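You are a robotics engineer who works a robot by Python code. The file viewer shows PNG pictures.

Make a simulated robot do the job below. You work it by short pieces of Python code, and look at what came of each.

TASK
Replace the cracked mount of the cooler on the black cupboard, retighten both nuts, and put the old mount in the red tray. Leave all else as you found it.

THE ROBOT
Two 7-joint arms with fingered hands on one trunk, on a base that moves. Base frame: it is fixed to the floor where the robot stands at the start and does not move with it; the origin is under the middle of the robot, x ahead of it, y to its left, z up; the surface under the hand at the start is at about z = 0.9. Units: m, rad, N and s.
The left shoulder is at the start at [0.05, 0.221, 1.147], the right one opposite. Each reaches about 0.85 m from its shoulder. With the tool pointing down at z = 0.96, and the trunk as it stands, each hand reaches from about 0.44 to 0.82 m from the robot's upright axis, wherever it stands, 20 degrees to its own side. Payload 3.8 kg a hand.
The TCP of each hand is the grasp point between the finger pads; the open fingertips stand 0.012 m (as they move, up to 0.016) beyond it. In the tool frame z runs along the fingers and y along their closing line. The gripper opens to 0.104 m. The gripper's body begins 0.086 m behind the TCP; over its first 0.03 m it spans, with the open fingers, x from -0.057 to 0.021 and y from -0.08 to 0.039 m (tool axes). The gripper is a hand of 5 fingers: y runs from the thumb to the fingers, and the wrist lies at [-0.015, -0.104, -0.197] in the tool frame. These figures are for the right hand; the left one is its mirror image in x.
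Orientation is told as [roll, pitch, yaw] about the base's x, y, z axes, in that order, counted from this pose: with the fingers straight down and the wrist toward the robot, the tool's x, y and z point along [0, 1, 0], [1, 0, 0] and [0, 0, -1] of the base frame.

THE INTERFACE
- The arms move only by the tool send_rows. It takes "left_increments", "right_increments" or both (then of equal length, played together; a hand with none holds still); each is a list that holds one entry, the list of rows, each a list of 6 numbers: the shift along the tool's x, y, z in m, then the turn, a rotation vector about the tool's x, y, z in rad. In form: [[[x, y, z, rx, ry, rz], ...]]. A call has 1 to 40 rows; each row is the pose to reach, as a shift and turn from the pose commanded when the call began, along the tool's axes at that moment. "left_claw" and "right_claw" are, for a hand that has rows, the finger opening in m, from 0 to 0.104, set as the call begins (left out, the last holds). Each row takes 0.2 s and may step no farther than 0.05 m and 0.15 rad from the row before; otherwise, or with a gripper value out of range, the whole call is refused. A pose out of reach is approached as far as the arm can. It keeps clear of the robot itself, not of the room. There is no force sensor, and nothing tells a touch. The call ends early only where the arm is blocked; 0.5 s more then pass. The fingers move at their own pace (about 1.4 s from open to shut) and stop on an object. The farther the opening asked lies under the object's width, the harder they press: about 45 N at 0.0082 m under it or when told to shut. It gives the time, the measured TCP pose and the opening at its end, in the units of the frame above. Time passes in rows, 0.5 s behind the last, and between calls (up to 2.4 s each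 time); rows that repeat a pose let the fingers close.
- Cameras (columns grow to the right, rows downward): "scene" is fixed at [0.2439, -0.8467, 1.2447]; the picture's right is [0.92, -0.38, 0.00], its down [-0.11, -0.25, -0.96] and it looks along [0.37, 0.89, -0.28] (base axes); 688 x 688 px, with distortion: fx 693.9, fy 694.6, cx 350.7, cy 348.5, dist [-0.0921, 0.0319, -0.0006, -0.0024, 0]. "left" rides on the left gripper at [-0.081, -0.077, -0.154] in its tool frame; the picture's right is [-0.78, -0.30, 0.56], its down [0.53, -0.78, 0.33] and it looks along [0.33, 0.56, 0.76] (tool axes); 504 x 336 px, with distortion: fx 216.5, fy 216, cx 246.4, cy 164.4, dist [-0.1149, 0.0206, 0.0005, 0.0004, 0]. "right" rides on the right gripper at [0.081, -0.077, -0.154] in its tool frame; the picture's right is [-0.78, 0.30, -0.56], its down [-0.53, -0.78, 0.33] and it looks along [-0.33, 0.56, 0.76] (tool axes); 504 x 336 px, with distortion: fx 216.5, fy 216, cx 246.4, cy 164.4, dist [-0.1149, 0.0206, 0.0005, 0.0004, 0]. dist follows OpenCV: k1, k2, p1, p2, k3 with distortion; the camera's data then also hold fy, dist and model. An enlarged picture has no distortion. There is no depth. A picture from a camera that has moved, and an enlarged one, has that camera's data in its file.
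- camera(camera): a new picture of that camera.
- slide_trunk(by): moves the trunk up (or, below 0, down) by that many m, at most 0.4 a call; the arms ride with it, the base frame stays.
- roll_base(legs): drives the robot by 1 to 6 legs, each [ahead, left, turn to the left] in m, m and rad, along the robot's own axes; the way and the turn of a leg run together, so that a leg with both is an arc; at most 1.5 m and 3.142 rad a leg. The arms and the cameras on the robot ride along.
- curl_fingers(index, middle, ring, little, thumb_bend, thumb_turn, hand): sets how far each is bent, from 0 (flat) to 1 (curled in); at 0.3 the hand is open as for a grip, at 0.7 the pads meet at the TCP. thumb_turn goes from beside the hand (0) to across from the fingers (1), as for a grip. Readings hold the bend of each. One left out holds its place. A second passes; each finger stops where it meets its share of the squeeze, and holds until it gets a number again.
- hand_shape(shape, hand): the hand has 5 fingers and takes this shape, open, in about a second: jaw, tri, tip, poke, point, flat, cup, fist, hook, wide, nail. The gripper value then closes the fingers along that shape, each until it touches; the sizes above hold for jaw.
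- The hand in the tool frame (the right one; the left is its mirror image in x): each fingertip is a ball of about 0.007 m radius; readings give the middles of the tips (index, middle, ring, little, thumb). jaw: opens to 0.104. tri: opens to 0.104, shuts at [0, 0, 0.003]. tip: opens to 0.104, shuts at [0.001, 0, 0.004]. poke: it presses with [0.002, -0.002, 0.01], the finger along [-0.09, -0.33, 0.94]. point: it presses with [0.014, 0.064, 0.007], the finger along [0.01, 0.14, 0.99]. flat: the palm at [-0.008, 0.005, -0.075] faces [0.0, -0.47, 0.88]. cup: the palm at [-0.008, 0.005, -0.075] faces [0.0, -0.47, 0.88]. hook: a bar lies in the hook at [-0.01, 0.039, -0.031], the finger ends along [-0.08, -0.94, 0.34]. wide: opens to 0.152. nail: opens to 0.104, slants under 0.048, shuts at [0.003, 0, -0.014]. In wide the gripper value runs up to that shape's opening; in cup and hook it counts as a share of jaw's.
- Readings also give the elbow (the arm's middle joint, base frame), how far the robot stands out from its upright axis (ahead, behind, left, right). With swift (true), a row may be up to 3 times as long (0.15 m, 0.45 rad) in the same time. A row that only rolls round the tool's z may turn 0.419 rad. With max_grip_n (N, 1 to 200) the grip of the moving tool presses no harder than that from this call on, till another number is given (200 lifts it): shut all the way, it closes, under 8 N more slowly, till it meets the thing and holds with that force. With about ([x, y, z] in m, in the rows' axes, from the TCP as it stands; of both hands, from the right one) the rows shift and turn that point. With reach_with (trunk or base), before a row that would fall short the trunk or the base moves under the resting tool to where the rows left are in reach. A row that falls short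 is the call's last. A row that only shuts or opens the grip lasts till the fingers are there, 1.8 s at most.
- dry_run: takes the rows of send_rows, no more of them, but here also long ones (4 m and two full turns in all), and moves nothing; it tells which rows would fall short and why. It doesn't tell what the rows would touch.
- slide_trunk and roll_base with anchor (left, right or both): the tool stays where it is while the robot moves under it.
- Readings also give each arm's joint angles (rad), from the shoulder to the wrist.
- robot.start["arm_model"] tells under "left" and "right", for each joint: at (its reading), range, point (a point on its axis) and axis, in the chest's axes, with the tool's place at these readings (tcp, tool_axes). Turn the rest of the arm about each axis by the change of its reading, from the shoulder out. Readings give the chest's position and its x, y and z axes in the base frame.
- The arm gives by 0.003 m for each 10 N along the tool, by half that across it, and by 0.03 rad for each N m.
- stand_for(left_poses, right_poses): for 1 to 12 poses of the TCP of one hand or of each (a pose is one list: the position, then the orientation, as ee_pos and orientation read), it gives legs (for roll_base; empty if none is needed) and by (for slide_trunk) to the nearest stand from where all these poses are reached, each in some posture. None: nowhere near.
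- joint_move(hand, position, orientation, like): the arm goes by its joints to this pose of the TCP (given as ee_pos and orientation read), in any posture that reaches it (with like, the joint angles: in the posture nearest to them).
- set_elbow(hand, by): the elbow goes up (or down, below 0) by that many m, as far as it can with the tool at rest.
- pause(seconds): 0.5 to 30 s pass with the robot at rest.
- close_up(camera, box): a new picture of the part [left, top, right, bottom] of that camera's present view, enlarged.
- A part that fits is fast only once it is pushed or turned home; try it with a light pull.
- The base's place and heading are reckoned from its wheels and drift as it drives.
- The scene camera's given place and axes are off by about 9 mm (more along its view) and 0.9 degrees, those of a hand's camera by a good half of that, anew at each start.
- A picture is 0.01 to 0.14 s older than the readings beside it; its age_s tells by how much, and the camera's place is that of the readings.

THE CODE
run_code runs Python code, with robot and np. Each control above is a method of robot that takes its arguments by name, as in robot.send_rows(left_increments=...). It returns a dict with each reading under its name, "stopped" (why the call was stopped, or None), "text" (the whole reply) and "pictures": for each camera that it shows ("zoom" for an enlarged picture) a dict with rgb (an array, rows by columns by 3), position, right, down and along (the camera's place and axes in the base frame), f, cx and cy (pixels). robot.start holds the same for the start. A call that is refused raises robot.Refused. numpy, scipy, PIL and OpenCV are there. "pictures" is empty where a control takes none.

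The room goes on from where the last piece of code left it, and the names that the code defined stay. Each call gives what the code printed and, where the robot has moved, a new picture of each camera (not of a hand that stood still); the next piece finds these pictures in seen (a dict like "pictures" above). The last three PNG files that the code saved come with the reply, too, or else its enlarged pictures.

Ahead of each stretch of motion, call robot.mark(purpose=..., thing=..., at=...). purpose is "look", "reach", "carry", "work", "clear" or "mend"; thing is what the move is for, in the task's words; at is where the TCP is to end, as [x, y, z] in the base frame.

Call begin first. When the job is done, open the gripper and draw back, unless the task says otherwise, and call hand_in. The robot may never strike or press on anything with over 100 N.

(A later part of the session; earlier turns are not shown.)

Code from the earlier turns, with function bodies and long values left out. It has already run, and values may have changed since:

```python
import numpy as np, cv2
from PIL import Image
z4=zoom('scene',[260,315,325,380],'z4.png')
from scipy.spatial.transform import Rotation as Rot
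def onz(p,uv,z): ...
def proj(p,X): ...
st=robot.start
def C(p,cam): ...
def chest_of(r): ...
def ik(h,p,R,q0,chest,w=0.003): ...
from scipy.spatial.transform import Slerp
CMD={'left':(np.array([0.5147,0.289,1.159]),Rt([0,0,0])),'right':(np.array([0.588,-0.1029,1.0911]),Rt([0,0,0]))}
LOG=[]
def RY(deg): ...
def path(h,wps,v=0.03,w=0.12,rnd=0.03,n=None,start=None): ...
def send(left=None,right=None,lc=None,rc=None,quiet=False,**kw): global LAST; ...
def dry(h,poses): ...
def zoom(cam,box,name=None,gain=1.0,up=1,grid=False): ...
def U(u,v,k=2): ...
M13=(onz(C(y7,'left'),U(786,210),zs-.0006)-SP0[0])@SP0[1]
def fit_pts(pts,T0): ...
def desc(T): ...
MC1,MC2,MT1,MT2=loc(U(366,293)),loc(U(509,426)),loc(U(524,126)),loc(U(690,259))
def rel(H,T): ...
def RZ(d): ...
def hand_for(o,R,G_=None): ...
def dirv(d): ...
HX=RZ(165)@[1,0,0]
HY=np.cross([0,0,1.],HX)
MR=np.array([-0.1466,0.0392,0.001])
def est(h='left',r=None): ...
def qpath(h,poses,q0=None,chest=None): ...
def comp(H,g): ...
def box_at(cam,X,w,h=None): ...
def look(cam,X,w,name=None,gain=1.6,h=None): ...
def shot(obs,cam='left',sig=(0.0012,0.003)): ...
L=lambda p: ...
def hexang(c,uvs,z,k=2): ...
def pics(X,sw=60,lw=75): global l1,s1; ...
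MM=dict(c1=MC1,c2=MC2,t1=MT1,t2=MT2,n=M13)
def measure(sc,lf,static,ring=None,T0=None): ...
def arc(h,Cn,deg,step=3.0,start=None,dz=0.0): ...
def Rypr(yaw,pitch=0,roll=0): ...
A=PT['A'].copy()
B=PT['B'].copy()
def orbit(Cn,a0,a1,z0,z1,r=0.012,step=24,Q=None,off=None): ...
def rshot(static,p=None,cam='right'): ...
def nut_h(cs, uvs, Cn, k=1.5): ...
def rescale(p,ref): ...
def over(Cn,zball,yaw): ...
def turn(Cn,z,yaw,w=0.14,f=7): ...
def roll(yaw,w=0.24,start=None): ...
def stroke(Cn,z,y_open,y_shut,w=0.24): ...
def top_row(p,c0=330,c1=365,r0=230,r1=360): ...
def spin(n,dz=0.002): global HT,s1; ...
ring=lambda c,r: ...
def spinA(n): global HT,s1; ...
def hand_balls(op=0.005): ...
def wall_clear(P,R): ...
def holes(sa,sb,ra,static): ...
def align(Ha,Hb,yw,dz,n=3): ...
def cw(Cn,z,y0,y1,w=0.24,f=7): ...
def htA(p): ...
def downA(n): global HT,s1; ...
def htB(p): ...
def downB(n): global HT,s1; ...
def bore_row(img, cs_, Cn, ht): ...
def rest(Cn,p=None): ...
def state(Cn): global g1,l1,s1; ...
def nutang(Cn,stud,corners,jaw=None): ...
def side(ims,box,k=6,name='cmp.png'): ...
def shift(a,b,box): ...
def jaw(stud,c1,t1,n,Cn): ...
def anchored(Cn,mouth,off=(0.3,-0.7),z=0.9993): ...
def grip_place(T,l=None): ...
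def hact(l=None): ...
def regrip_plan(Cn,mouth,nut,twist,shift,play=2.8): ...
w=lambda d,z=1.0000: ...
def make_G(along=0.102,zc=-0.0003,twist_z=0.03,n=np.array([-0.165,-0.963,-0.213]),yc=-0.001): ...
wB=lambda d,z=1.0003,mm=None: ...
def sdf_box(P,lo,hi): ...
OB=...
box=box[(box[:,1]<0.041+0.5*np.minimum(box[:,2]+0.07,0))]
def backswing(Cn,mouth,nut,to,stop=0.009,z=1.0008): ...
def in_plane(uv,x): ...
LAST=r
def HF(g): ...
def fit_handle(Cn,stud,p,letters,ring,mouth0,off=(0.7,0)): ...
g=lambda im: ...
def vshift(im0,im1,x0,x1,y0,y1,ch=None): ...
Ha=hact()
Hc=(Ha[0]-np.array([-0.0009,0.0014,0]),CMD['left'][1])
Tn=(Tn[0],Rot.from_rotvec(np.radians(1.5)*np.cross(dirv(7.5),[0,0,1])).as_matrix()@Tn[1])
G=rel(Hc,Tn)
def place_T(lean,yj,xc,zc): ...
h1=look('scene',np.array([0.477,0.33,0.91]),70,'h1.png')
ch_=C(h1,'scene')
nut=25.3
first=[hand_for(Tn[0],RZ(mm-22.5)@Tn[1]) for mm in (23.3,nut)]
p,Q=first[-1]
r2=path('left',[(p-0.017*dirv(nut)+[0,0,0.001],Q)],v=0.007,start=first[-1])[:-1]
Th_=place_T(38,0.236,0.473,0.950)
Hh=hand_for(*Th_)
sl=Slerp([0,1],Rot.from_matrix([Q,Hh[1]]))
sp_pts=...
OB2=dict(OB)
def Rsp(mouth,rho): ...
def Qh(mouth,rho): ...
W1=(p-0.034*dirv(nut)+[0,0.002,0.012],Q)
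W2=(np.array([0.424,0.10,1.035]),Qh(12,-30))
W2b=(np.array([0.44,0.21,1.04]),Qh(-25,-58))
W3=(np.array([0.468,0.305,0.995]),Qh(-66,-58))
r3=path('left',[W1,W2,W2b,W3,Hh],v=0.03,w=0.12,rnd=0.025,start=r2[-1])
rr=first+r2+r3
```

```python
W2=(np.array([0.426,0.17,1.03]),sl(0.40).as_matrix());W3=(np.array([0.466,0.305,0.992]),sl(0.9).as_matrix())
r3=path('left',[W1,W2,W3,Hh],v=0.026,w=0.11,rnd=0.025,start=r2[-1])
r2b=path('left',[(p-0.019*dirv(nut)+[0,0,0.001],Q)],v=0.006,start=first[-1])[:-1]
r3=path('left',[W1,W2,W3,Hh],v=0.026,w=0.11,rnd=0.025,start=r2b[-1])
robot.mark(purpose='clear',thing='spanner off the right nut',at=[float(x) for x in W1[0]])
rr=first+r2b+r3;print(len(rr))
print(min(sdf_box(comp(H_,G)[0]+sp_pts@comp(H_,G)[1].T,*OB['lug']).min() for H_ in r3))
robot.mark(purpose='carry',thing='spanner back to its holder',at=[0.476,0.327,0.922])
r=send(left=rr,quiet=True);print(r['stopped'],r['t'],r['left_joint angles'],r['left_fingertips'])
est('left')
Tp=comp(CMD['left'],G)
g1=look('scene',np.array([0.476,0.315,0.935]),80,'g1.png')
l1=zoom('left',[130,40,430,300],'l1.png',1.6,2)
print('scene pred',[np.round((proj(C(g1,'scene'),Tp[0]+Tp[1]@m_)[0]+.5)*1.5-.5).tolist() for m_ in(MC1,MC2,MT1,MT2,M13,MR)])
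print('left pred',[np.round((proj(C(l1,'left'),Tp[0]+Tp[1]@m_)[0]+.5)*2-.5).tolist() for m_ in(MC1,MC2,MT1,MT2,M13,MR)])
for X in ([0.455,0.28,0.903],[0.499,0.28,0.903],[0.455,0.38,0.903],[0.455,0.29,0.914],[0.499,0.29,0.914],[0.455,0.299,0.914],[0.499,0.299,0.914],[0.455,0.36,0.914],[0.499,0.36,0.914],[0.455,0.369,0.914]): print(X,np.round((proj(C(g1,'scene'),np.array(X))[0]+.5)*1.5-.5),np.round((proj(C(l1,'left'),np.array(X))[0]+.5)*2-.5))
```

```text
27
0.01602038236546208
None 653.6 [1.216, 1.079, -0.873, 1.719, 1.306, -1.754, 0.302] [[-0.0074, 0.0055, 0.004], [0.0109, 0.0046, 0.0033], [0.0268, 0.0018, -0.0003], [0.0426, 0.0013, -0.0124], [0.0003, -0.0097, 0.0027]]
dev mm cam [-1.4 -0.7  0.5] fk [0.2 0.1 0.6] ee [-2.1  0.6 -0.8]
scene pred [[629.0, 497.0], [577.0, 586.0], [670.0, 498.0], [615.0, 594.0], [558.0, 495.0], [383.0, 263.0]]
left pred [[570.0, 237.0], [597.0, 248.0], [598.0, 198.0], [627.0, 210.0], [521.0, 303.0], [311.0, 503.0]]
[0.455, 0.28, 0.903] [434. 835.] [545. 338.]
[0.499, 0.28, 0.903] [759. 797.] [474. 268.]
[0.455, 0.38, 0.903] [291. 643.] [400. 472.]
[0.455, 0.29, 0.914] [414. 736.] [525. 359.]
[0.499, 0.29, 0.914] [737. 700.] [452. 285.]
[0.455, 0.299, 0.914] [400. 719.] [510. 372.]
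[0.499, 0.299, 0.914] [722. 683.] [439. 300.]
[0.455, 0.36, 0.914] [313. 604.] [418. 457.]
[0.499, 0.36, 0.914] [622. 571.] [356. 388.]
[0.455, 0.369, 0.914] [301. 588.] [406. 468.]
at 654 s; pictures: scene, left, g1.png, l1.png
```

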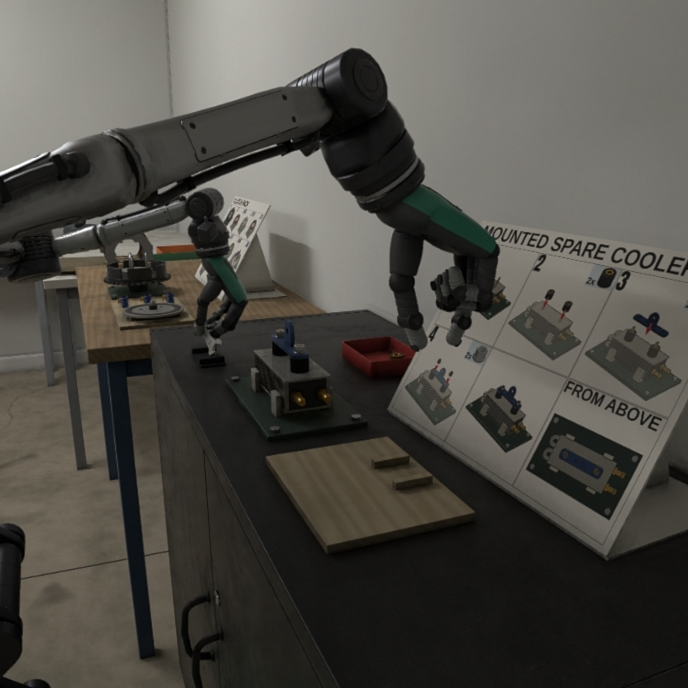

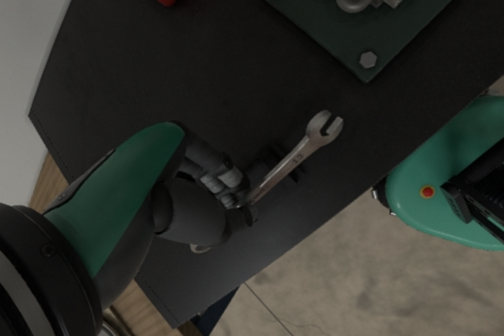

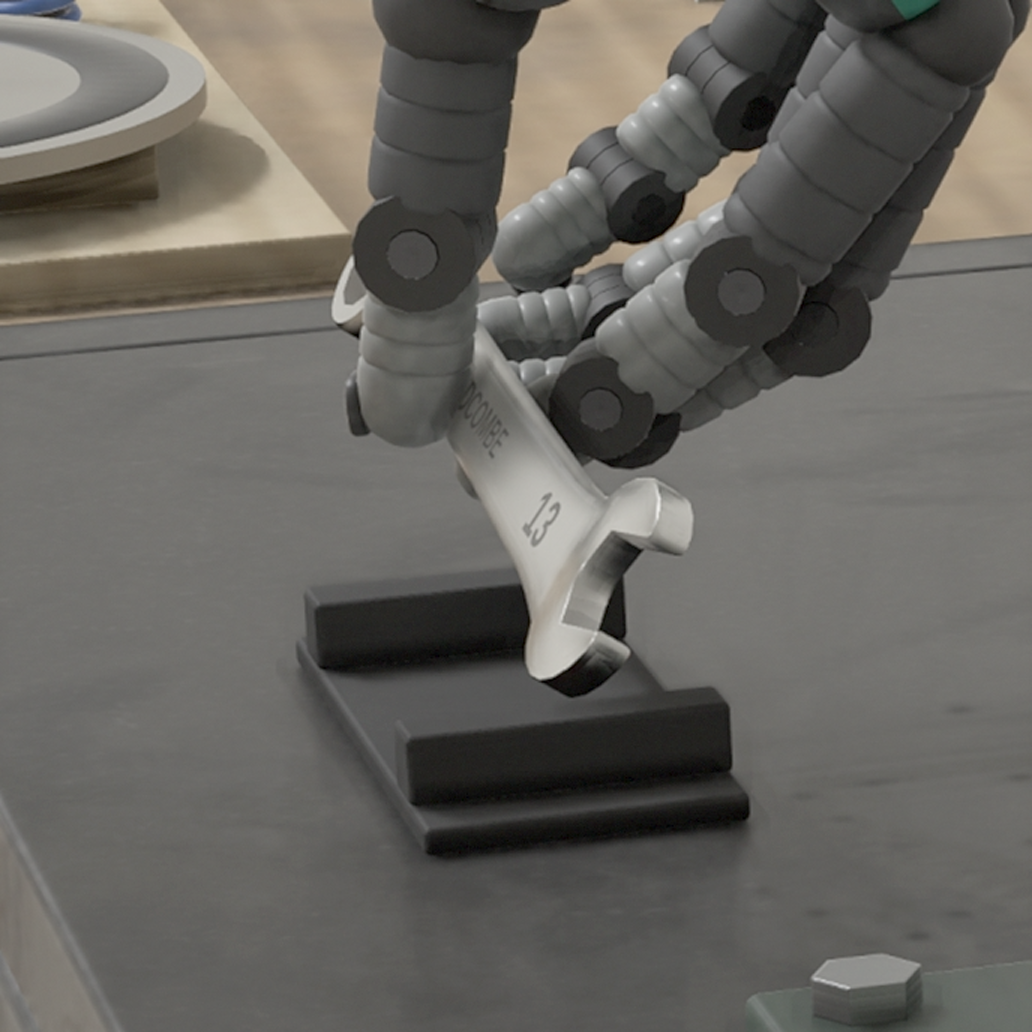

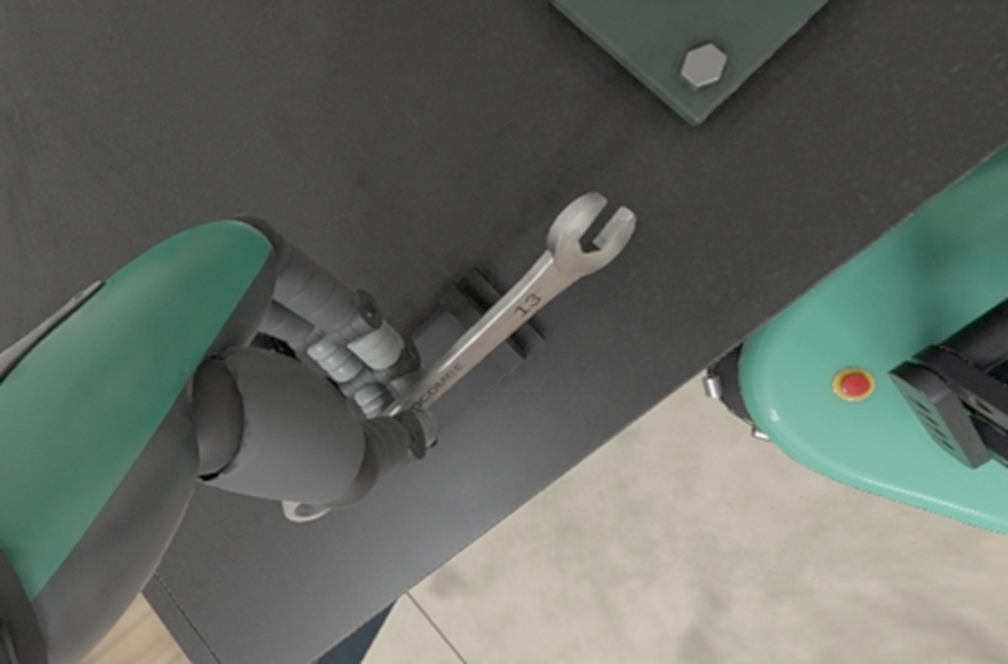

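```python
cs=C(g1,'scene');cl=C(l1,'left')
pts=[(cs,MM[k],U(*uv,1.5),1.5) for k,uv in {'c1':(611,532),'c2':(562,622),'t1':(648,537),'t2':(600,630),'n':(541,518)}.items()]+[(cs,MR,U(363,285,1.5),4)]+[(cl,MM[k],U(*uv),1.5) for k,uv in {'c1':(579,241),'c2':(602,250),'t1':(607,201),'t2':(634,213),'n':(528,304)}.items()]+[(cl,MR,U(306,505),3)]
T=fit_pts(pts,comp(CMD['left'],G));print(desc(T),[np.round(proj(p_,T[0]+T[1]@m_)[0]-u,1) for p_,m_,u,s in pts])
print('normal',T[1][:,2],'tail',T[1]@HX);grip_place(T)
for s in (0,0.06,0.13,0.152): print(s,T[0]+T[1]@(s*HX+0.0018*HY+[0,0,-0.0026]))
G=rel(CMD['left'],T)
Hn=hact()
for lean in (38,):
    Tq=place_T(lean,0.2375,0.473,0.9215);Hq=hand_for(*Tq);off=Hn[0]-CMD['left'][0]
    for nm,v in zip(('index','middle','ring','little','thumb'),LAST['left_fingertips']): print(nm,Hq[0]+off+Hq[1]@np.array(v))
    for nm,v in (('mid DIP',[0.011,0.018,-0.006]),('ring DIP',[0.027,0.013,-0.012]),('index DIP',[-0.007,0.015,-0.012])): print(nm,Hq[0]+off+Hq[1]@np.array(v))
    print(np.degrees(Rot.from_matrix(Hq[1]@CMD['left'][1].T).as_rotvec()),Hq[0])
```

```text
centre [0.4694 0.2352 0.9489] roll 53.8 pitch -10.1 mouth -81.8 [array([-0.2, -1.2]), array([-0.1, -0.3]), array([ 1.9, -2.7]), array([-0.8,  1. ]), array([0.3, 4.1]), array([ 2.4, -8.6]), array([0. , 0.3]), array([0.9, 0.5]), array([0.1, 1. ]), array([-0.2,  1. ]), array([0.9, 0.7]), array([5.9, 0.4])]
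normal [-0.8131 -0.0118  0.582 ] tail [0.0109 0.9993 0.0354]
thumb,index,middle,ring (along, across [+ = front edge], height): [94.3  0.8  3.8] [ 84.3   1.7 -10. ] [102.3  -1.1 -12. ] [118.   -6.3 -11.4]
0 [0.4705 0.2353 0.9459]
0.06 [0.4712 0.2952 0.948 ]
0.13 [0.4719 0.3652 0.9505]
0.152 [0.4722 0.3872 0.9513]
index [0.4786 0.3214 0.917 ]
middle [0.482  0.3394 0.9181]
ring [0.4849 0.355  0.9227]
little [0.4941 0.3692 0.9333]
thumb [0.4683 0.3314 0.9263]
mid DIP [0.498  0.3362 0.9188]
ring DIP [0.5003 0.352  0.9266]
index DIP [0.4949 0.3184 0.9254]
[-1.2174  2.4017  0.0684] [0.4788 0.3292 0.9232]
at 654 s; pictures: none, as the robot has not moved
```

```python
Tq=place_T(38,0.240,0.473,0.9212);Hq=hand_for(*Tq)
rr=path('left',[Hq],v=0.008,w=0.05)
r=send(left=rr,quiet=True);print(r['stopped'],r['t'],len(rr),r['left_fingertips'])
est('left')
Tp=comp(CMD['left'],G)
g1=look('scene',np.array([0.476,0.315,0.925]),70,'g1.png')
print('scene pred',[np.round((proj(C(g1,'scene'),Tp[0]+Tp[1]@m_)[0]+.5)*1.5-.5).tolist() for m_ in(MC1,MC2,MT1,MT2,M13,MR)])
```

```text
None 655.1 5 [[-0.0074, 0.0055, 0.004], [0.0109, 0.0046, 0.0033], [0.0268, 0.0018, -0.0003], [0.0426, 0.0013, -0.0124], [0.0003, -0.0097, 0.0027]]
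dev mm cam [-1.4 -0.5 -0.7] fk [ 0.5 -0.1  0.8] ee [-1.5  0.8 -1.3]
scene pred [[650.0, 642.0], [592.0, 743.0], [697.0, 645.0], [635.0, 755.0], [570.0, 635.0], [371.0, 353.0]]
at 655 s; pictures: scene, left, g1.png
```

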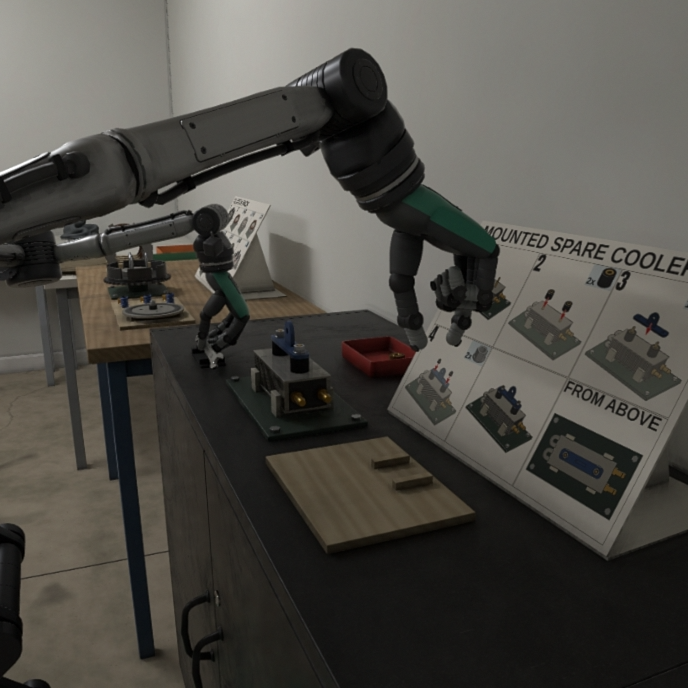

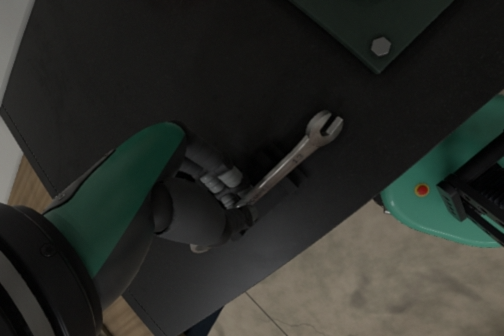

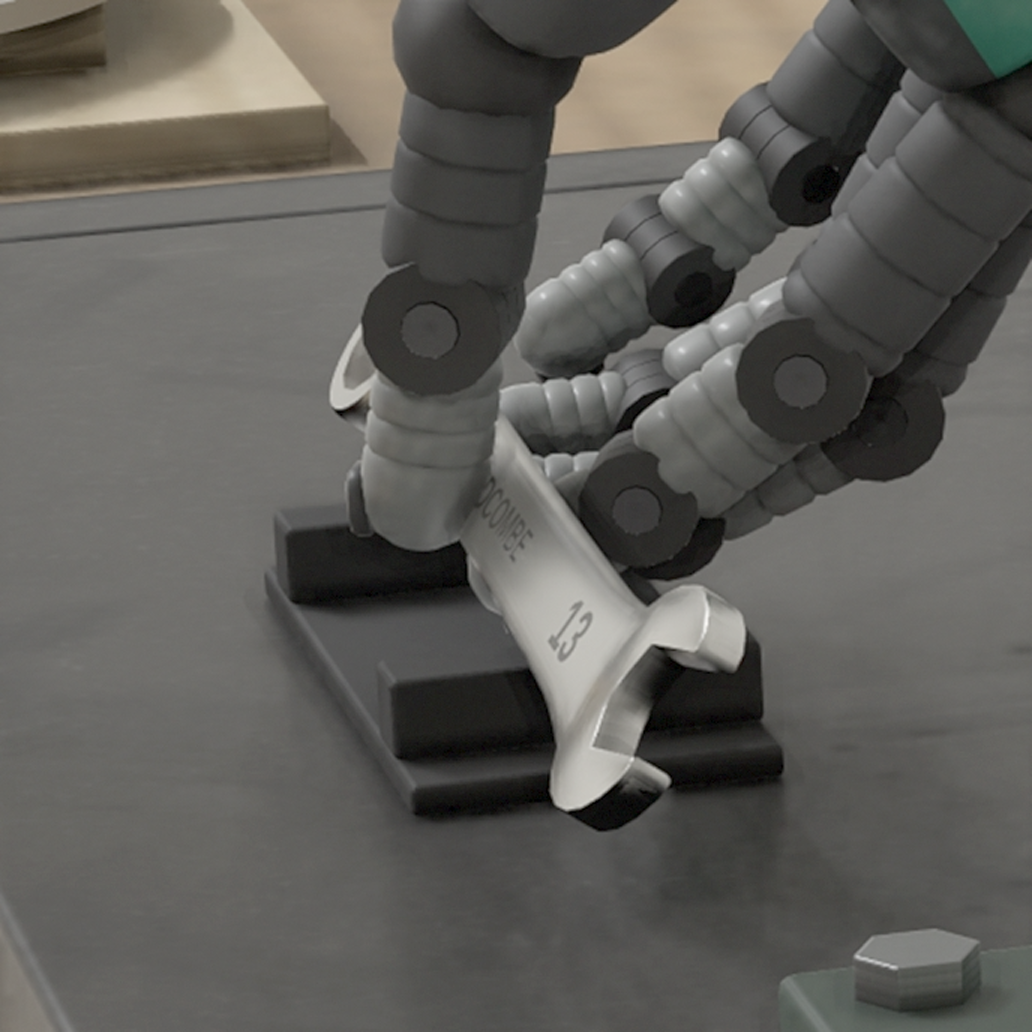

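```python
p,Q=CMD['left']
rr=[(p+np.array(d_)*1e-3,Q) for d_ in ([1.5,0,1],[4,0,2.5],[7,0,5],[10,0,11],[12,0,22],[13,0,36],[13,0,44])]
robot.mark(purpose='clear',thing='spanner (let go on its holder)',at=[float(x) for x in rr[-1][0]])
r=send(left=rr,lc=0.018,quiet=True);print(r['stopped'],r['t'],r['left_fingertips'])
g1=look('scene',np.array([0.476,0.315,0.925]),70,'g1.png')
l1=zoom('left',[130,40,430,300],'l1.png',1.6,2)
```

```text
None 656.9 [[-0.0051, 0.0156, 0.0039], [0.0111, 0.0156, 0.0038], [0.0272, 0.0159, 0.0], [0.0415, 0.0178, -0.0126], [-0.0001, -0.0176, 0.0034]]
at 657 s; pictures: scene, left, g1.png, l1.png
```

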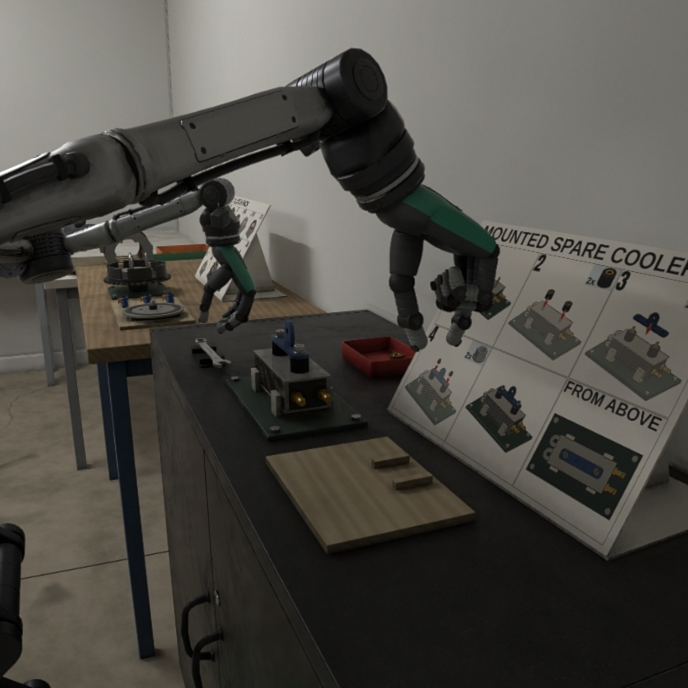

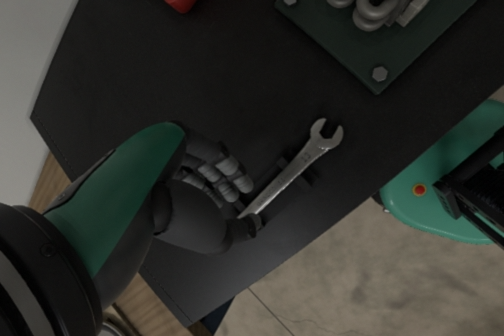

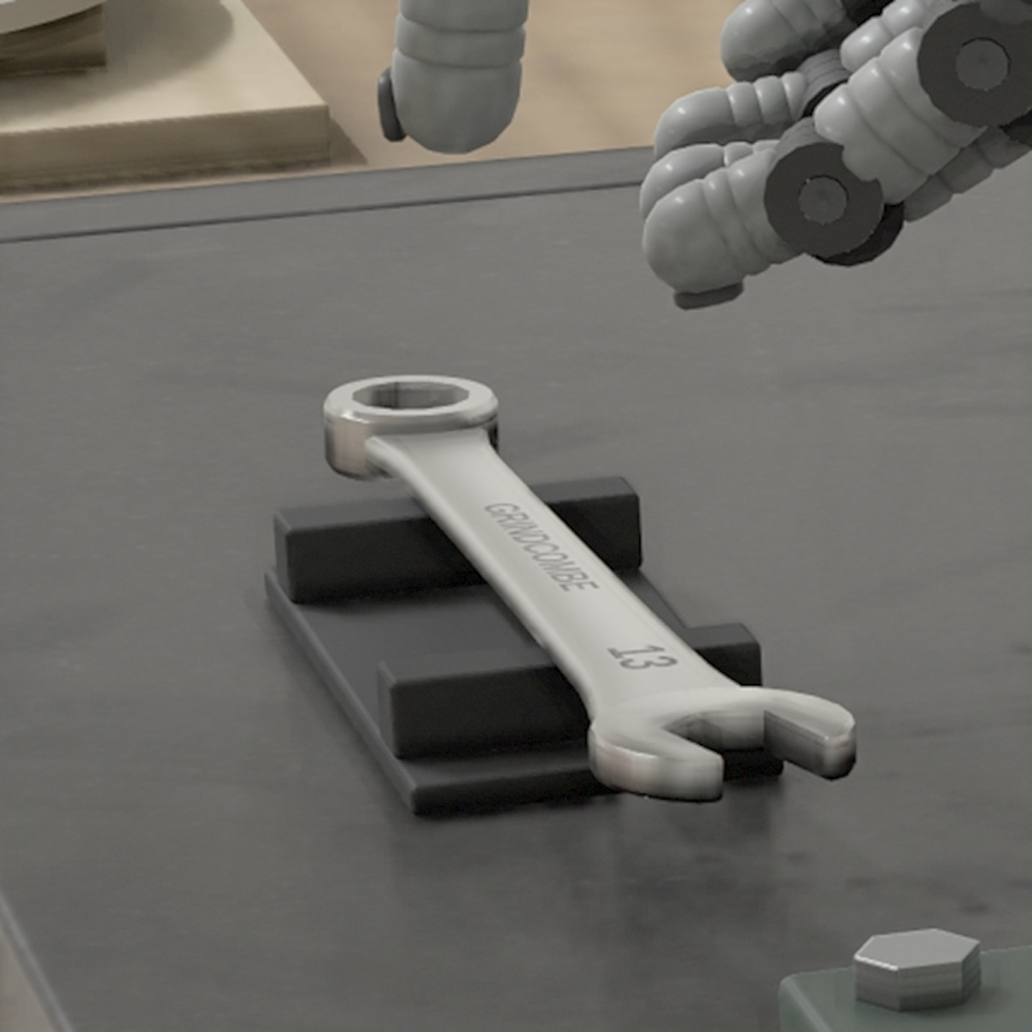

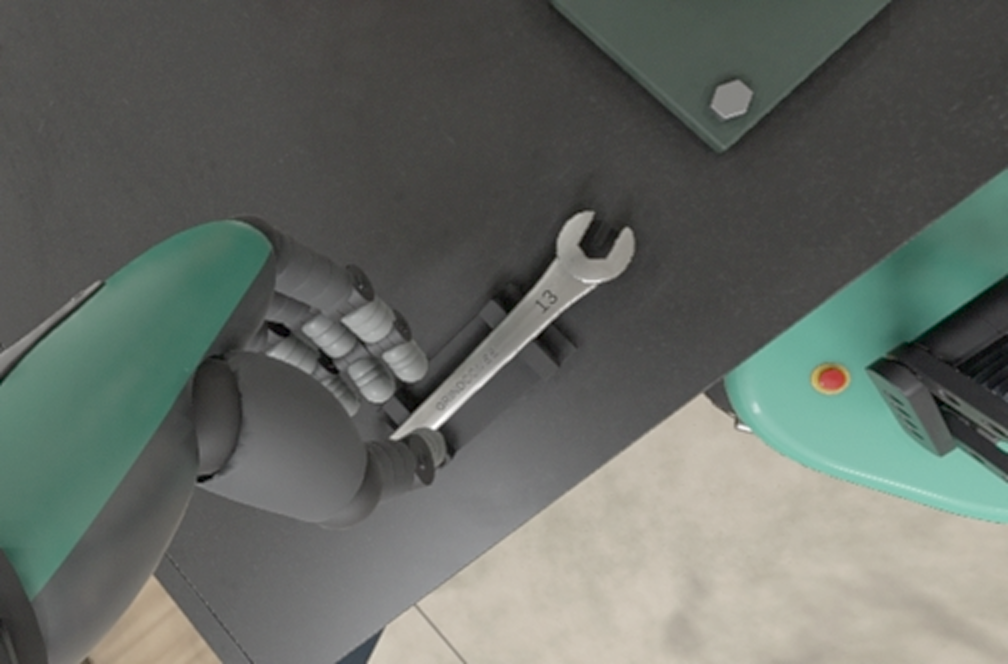

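```python
print(st['left_ee_pos'],st['right_ee_pos'],st['left_orientation'])
pl=np.array([0.50,0.33,1.10]);rl=path('left',[(pl,RY(0))],v=0.03,w=0.12)
pr,Qr=CMD['right'];rr_=path('right',[(pr+[-0.04,0,0.03],Qr)],v=0.012,n=len(rl))
robot.mark(purpose='clear',thing='both hands away from the cooler and the spanner',at=[float(x) for x in pl])
r=send(left=rl,right=rr_,lc=0.08,rc=0.08,quiet=True);print(r['stopped'],r['t'],r['left_ee_pos'],r['right_ee_pos'],r['left_grip_width'],r['right_grip_width'])
now=robot.camera(camera='scene')['pictures']['scene']['rgb'];s0=st['pictures']['scene']['rgb']
g=lambda im:(255*(im/255.)**(1/1.5)).astype(np.uint8)
Image.fromarray(np.hstack([g(s0),g(now)])).save('cmp.png')
f1=look('scene',(A+B)/2-[0,0,0.02],70,'f1.png')
f2=zoom('scene',[335,310,425,400],'f2.png',1.6,1.5)
```

```text
[0.5138, 0.289, 1.1587] [0.5884, -0.1034, 1.0911] [-0.001, 0.0, 0.0]
None 658.7 [0.4988, 0.3328, 1.0991] [0.5073, -0.3401, 1.1293] 0.0812 0.0822
at 659 s; pictures: scene, right, left, cmp.png, f1.png, f2.png
```

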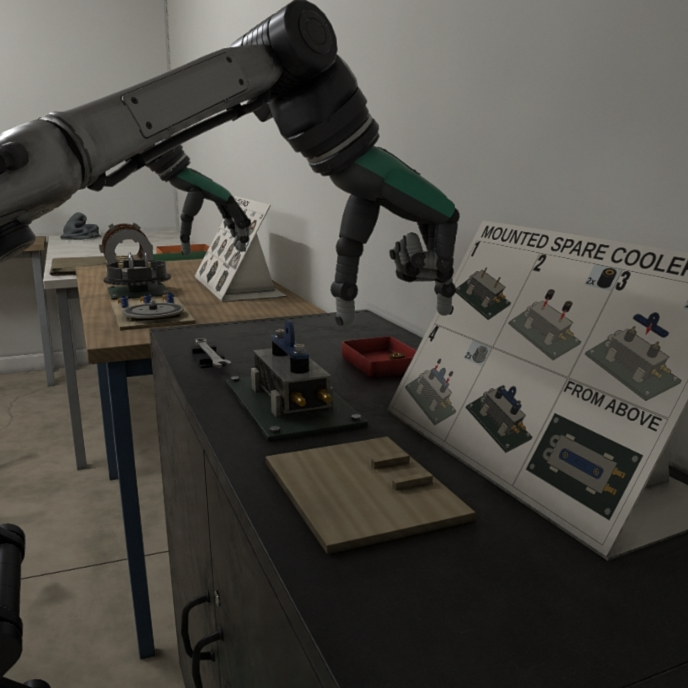

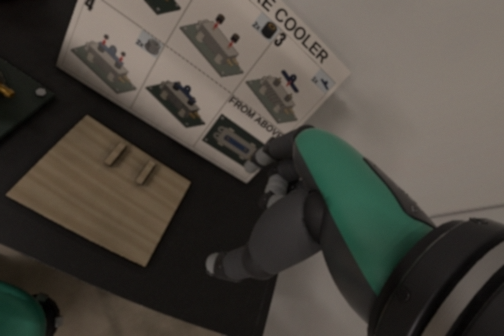

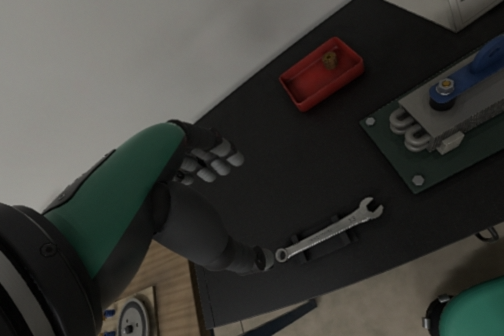

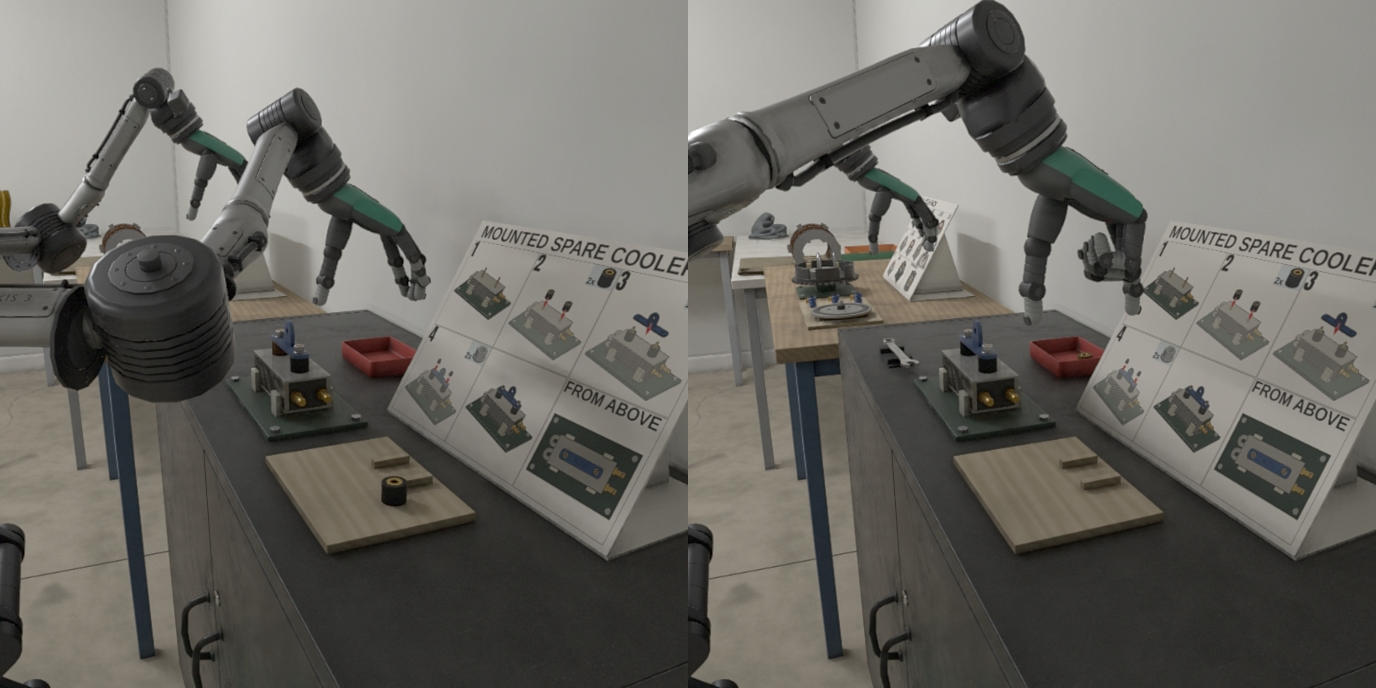

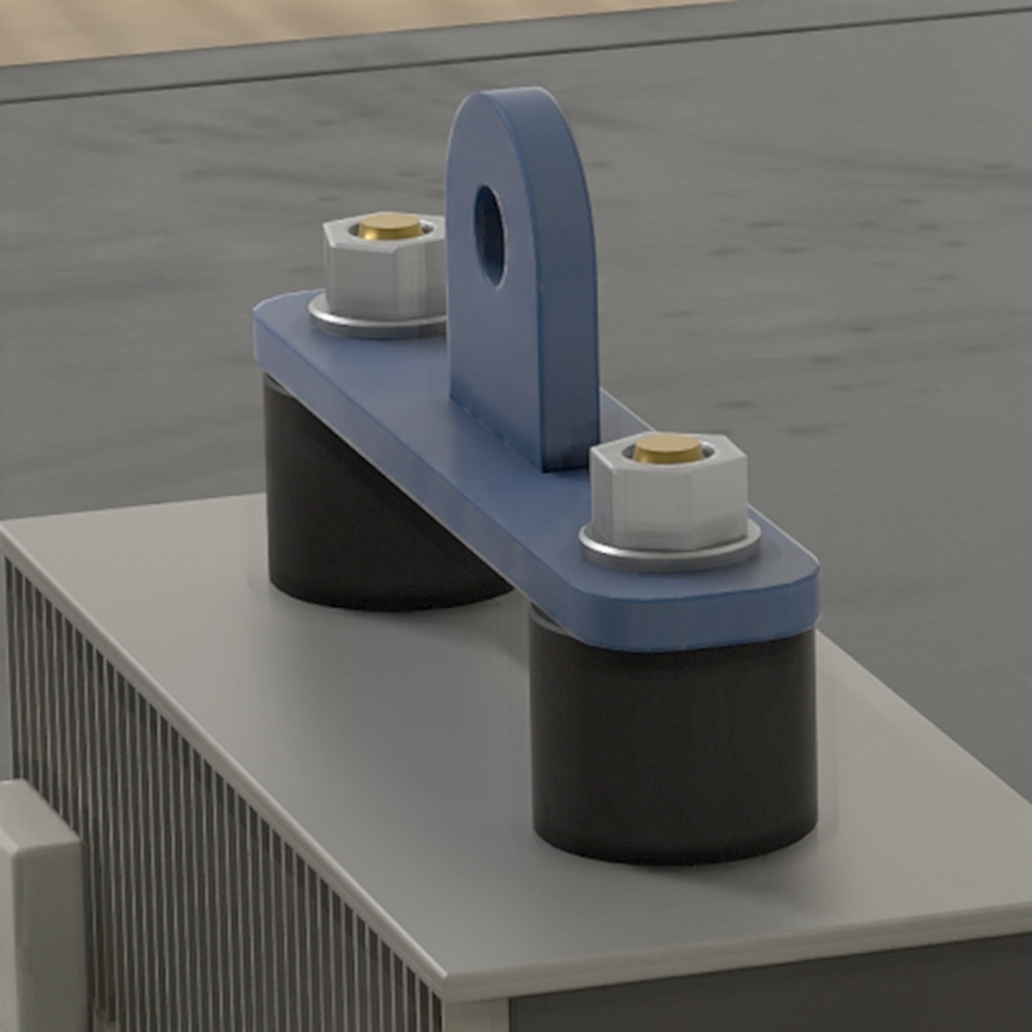

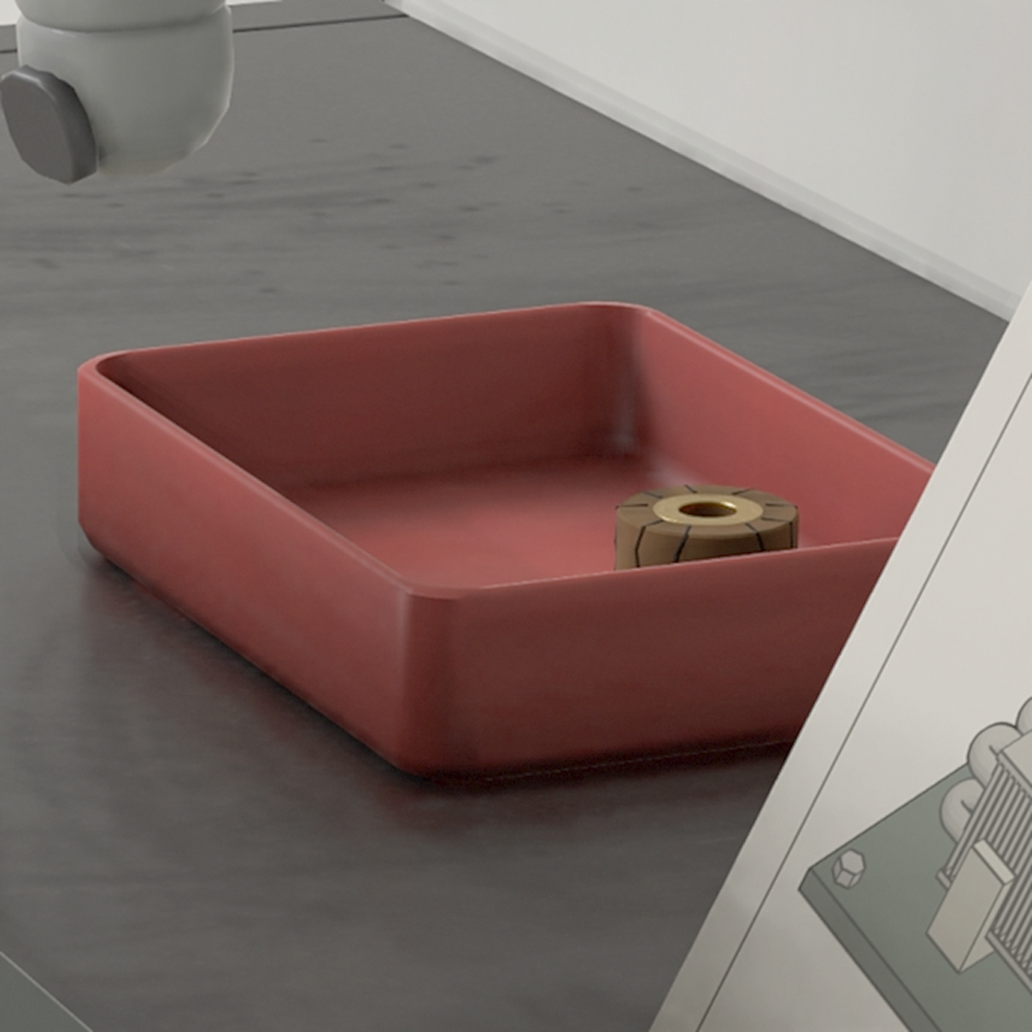

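```python
nut_h(C(f1,'scene'),[(589,450),(612,468),(690,472),(747,457),(724,437),(645,432)],B)
nut_h(C(f1,'scene'),[(323,222),(333,246),(397,252),(376,211)],A)
for Cn in (A,B):
    p_=look('scene',Cn-[0,0,0.008],30);o=rescale(z4,p_);k=abs(np.diff(proj(C(p_,'scene'),np.array([Cn,Cn+[0,0,0.001]]))[:,1])[0])
    s_=vshift(o,p_['rgb'],325,372,254,280)[1];f_=vshift(o,p_['rgb'],280,400,368,396)[1];print('flange lower than at first by mm',round((f_-s_)/k,2))
g1=look('scene',np.array([0.476,0.315,0.925]),70)
cs=C(g1,'scene');print('ring',onz(cs,U(411,395,1.5),0.9205),'13',onz(cs,U(643,657,1.5),0.918))
```

```text
hex top -0.82 mm over the stud top, angle 27.0, rms 1.0
hex top -1.04 mm over the stud top, angle 20.2, rms 2.8
flange lower than at first by mm 0.08
flange lower than at first by mm 0.02
ring [0.4777 0.3928 0.9205] 13 [0.4807 0.275  0.918 ]
at 659 s; pictures: 1300_zoom.png, 1302_zoom.png, 1304_zoom.png
```

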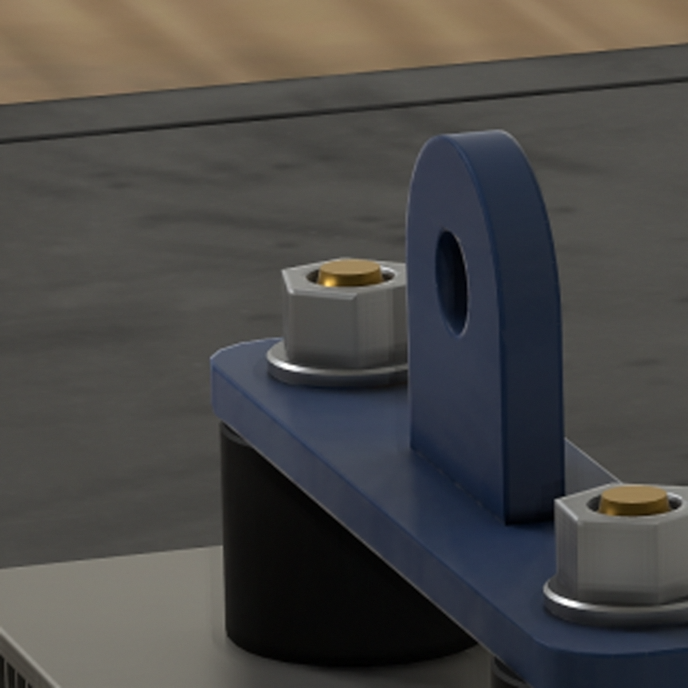

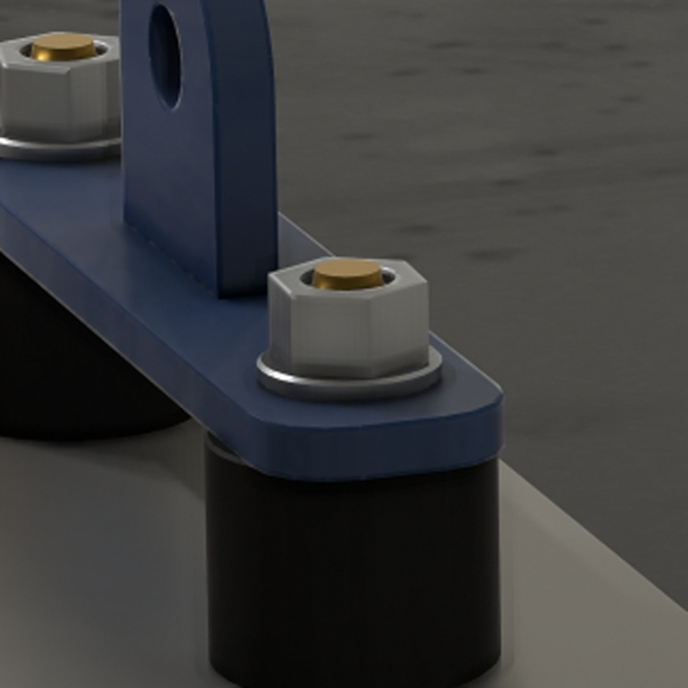

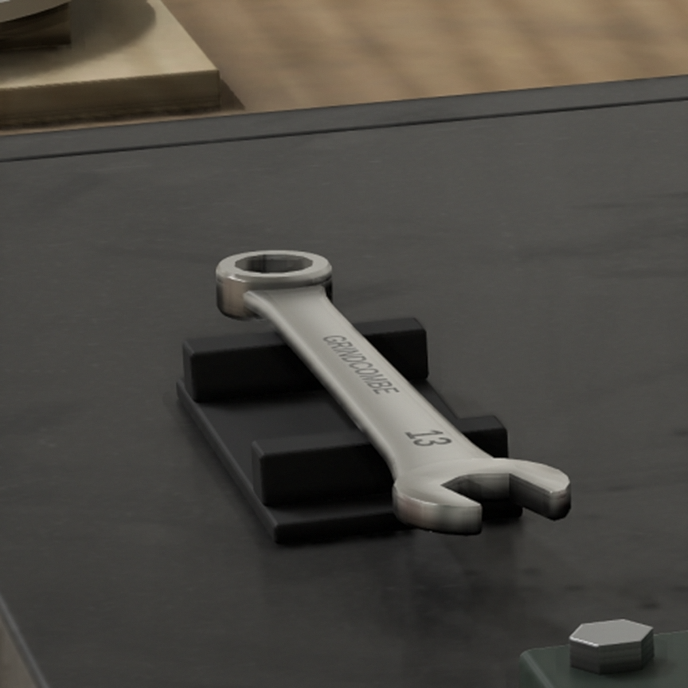

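```python
import matplotlib
tiles=[]
for Cn in (A,B):
    p_=look('scene',Cn-[0,0,0.004],30);o=rescale(z4,p_);c=C(p_,'scene');k=abs(np.diff(proj(c,np.array([Cn,Cn+[0,0,0.001]]))[:,1])[0])
    u=proj(c,Cn)[0];x0=int(u[0]);y0=int(u[1])
    res=[]
    for im in (o,p_['rgb']):
        f=im[y0-20:y0+140,x0-10:x0+11].astype(float).mean(1)
        gold=f[:,0]-f[:,2]
        def edge(sig,a,b,sgn):
            d=sgn*np.diff(sig[a:b]);i=np.argmax(d);lo=max(i-2,0);w_=np.maximum(d[lo:i+3],0);return a+.5+(w_*np.arange(lo,lo+len(w_))).sum()/w_.sum()
        top=edge(gold,2,20,1);front=edge(f[:,2],20,34,-1);bore=edge(f[:,2],33,50,1)
        res.append((top,front,bore))
        tiles.append(cv2.resize((255*(im[y0-30:y0+140,x0-100:x0+100]/255.)**(1/1.6)).astype(np.uint8),None,fx=3,fy=3,interpolation=cv2.INTER_CUBIC))
    res=np.array(res);print(np.round(res,2),'stud stands out more than at first by mm',np.round([((res[1,2]-res[1,j])-(res[0,2]-res[0,j]))/k for j in(0,1)],3))
Image.fromarray(np.vstack([np.hstack(tiles[:2]),np.hstack(tiles[2:])])).save('cmp.png')
```

```text
Traceback (most recent call last):
  File "code258", line 1, in <module>
    import matplotlib
ModuleNotFoundError: No module named 'matplotlib'
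at 659 s; pictures: none, as the robot has not moved
```

```python
tiles=[]
def edge(sig,a,b,sgn):
    d=sgn*np.diff(sig[a:b]);i=np.argmax(d);lo=max(i-2,0);w_=np.maximum(d[lo:i+3],0);return a+.5+(w_*np.arange(lo,lo+len(w_))).sum()/w_.sum()
for Cn in (A,B):
    p_=look('scene',Cn-[0,0,0.004],30);o=rescale(z4,p_);c=C(p_,'scene');k=abs(np.diff(proj(c,np.array([Cn,Cn+[0,0,0.001]]))[:,1])[0])
    u=proj(c,Cn)[0];x0=int(u[0]);y0=int(u[1])
    res=[]
    for im in (o,p_['rgb']):
        f=im[y0-20:y0+140,x0-10:x0+11].astype(float).mean(1)
        gold=f[:,0]-f[:,2]
        res.append((edge(gold,2,20,1),edge(f[:,2],20,34,-1),edge(f[:,2],33,50,1)))
        tiles.append(cv2.resize((255*(im[y0-30:y0+140,x0-100:x0+100]/255.)**(1/1.6)).astype(np.uint8),None,fx=3,fy=3,interpolation=cv2.INTER_CUBIC))
    res=np.array(res);print(np.round(res,2),'stud stands out more than at first by mm',np.round([((res[1,2]-res[1,j])-(res[0,2]-res[0,j]))/k for j in(0,1)],3))
Image.fromarray(np.vstack([np.hstack(tiles[:2]),np.hstack(tiles[2:])])).save('cmp.png')
```

```text
[[12.39 26.95 39.  ]
 [12.62 27.42 40.14]] stud stands out more than at first by mm [0.093 0.068]
[[ 9.57 27.05 39.83]
 [10.19 27.29 40.39]] stud stands out more than at first by mm [-0.006  0.031]
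at 659 s; pictures: cmp.png
```

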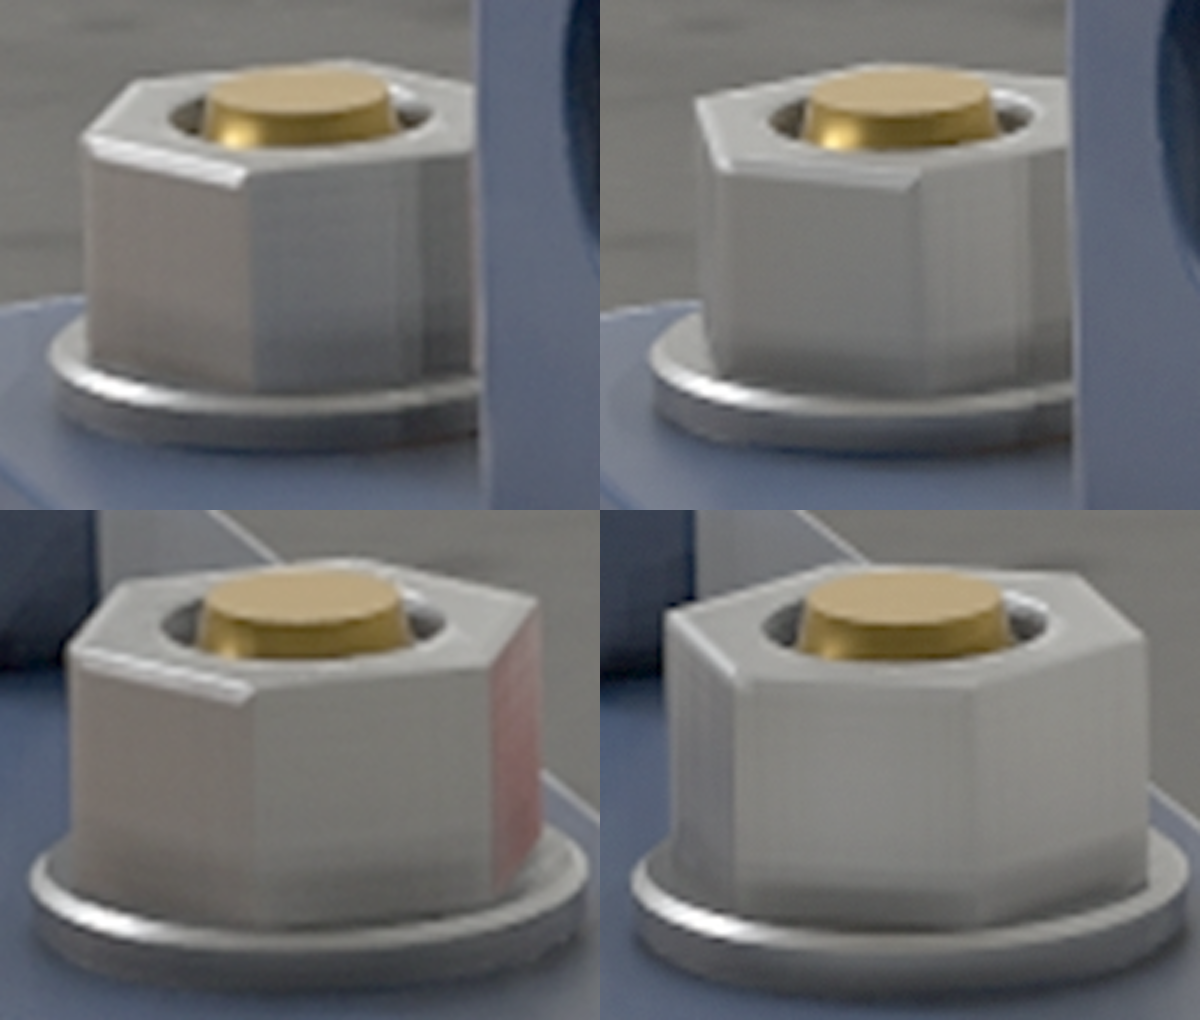

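```python
def same_crop(ref):
    w0=694*688/ref['f'];best=None
    cx=350.7+(343.5-ref['cx'])/ref['f']*694;cy=348.5+(343.5-ref['cy'])/ref['f']*694
    bx=np.array([cx-w0/2,cy-w0/2,cx+w0/2,cy+w0/2])
    for it in range(4):
        b=[int(round(x)) for x in bx];p_=robot.close_up(camera='scene',box=b)['pictures']['zoom']
        e=np.array([p_['f']/ref['f']-1,p_['cx']-ref['cx'],p_['cy']-ref['cy']])
        sc=abs(e[0])*500+abs(e[1])+abs(e[2])
        if best is None or sc<best[0]:best=(sc,b,p_)
        if sc<0.5:break
        c_=np.array([(b[0]+b[2])/2,(b[1]+b[3])/2])+(np.array([(343.5-ref['cx'])/ref['f']-(343.5-p_['cx'])/p_['f'],(343.5-ref['cy'])/ref['f']-(343.5-p_['cy'])/p_['f']]))*694;w_=(b[2]-b[0])*p_['f']/ref['f']
        bx=np.r_[c_-w_/2,c_+w_/2]
    print('box',best[1],'mismatch',round(best[0],2));return best[2]
def arc_row(img,c,Cn,r,ht,sgn,angs,half):
    g=(img[...,2].astype(np.float32)/255.)**2.2;out=[]
    for a_ in angs:
        u=proj(c,Cn+[0,0,ht]+r*dirv(a_))[0];ys=np.arange(-half,half+1e-6,half/24)
        prof=cv2.remap(g**(1/2.2),np.full((1,len(ys)),u[0],np.float32),(u[1]+ys)[None].astype(np.float32),cv2.INTER_CUBIC)[0]
        d=np.maximum(sgn*np.diff(prof),0)**2;out.append((d*(ys[1:]+ys[:-1])/2).sum()/d.sum())
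    return np.array(out)
tiles=[]
for nm in ('z4','u2','z1'):
    ref=globals()[nm];p_=same_crop(ref);n_=rescale(p_,ref);c=C(ref,'scene')
    for lab,Cn in (('A',A),('B',B)):
        k=abs(np.diff(proj(c,np.array([Cn,Cn+[0,0,0.001]]))[:,1])[0]);an=np.linspace(251-30,251+45,40)
        o_=[]
        for im in (ref['rgb'],n_):
            o_.append((arc_row(im,c,Cn,0.0045,-0.0008,1,an,0.6*k).mean(),arc_row(im,c,Cn,0.0031,0.0,-1,an,0.6*k).mean()))
        o_=np.array(o_)/k;print(nm,lab,'bore',round(o_[1,0]-o_[0,0],3),'stud',round(o_[1,1]-o_[0,1],3),'nut lower by mm',round((o_[1,0]-o_[0,0])-(o_[1,1]-o_[0,1]),3),np.round(o_,2).tolist())
    tiles.append(np.hstack([ref['rgb'],n_]))
Image.fromarray((255*(np.vstack(tiles[:2])/255.)**(1/1.6)).astype(np.uint8)).save('cmp.png')
```

```text
box [260, 315, 325, 380] mismatch 0.0
z4 A bore 0.017 stud -0.002 nut lower by mm 0.018 [[-0.05, -0.11], [-0.03, -0.11]]
z4 B bore -0.028 stud 0.0 nut lower by mm -0.028 [[-0.17, -0.24], [-0.19, -0.24]]
box [235, 295, 325, 385] mismatch 0.0
u2 A bore 0.031 stud -0.001 nut lower by mm 0.031 [[-0.11, -0.12], [-0.08, -0.12]]
u2 B bore 0.006 stud -0.004 nut lower by mm 0.01 [[-0.21, -0.24], [-0.21, -0.24]]
box [220, 300, 380, 460] mismatch 0.0
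z1 A bore 0.017 stud 0.003 nut lower by mm 0.014 [[-0.17, -0.17], [-0.15, -0.16]]
z1 B bore -0.031 stud -0.001 nut lower by mm -0.03 [[-0.28, -0.26], [-0.31, -0.26]]
at 659 s; pictures: cmp.png
```

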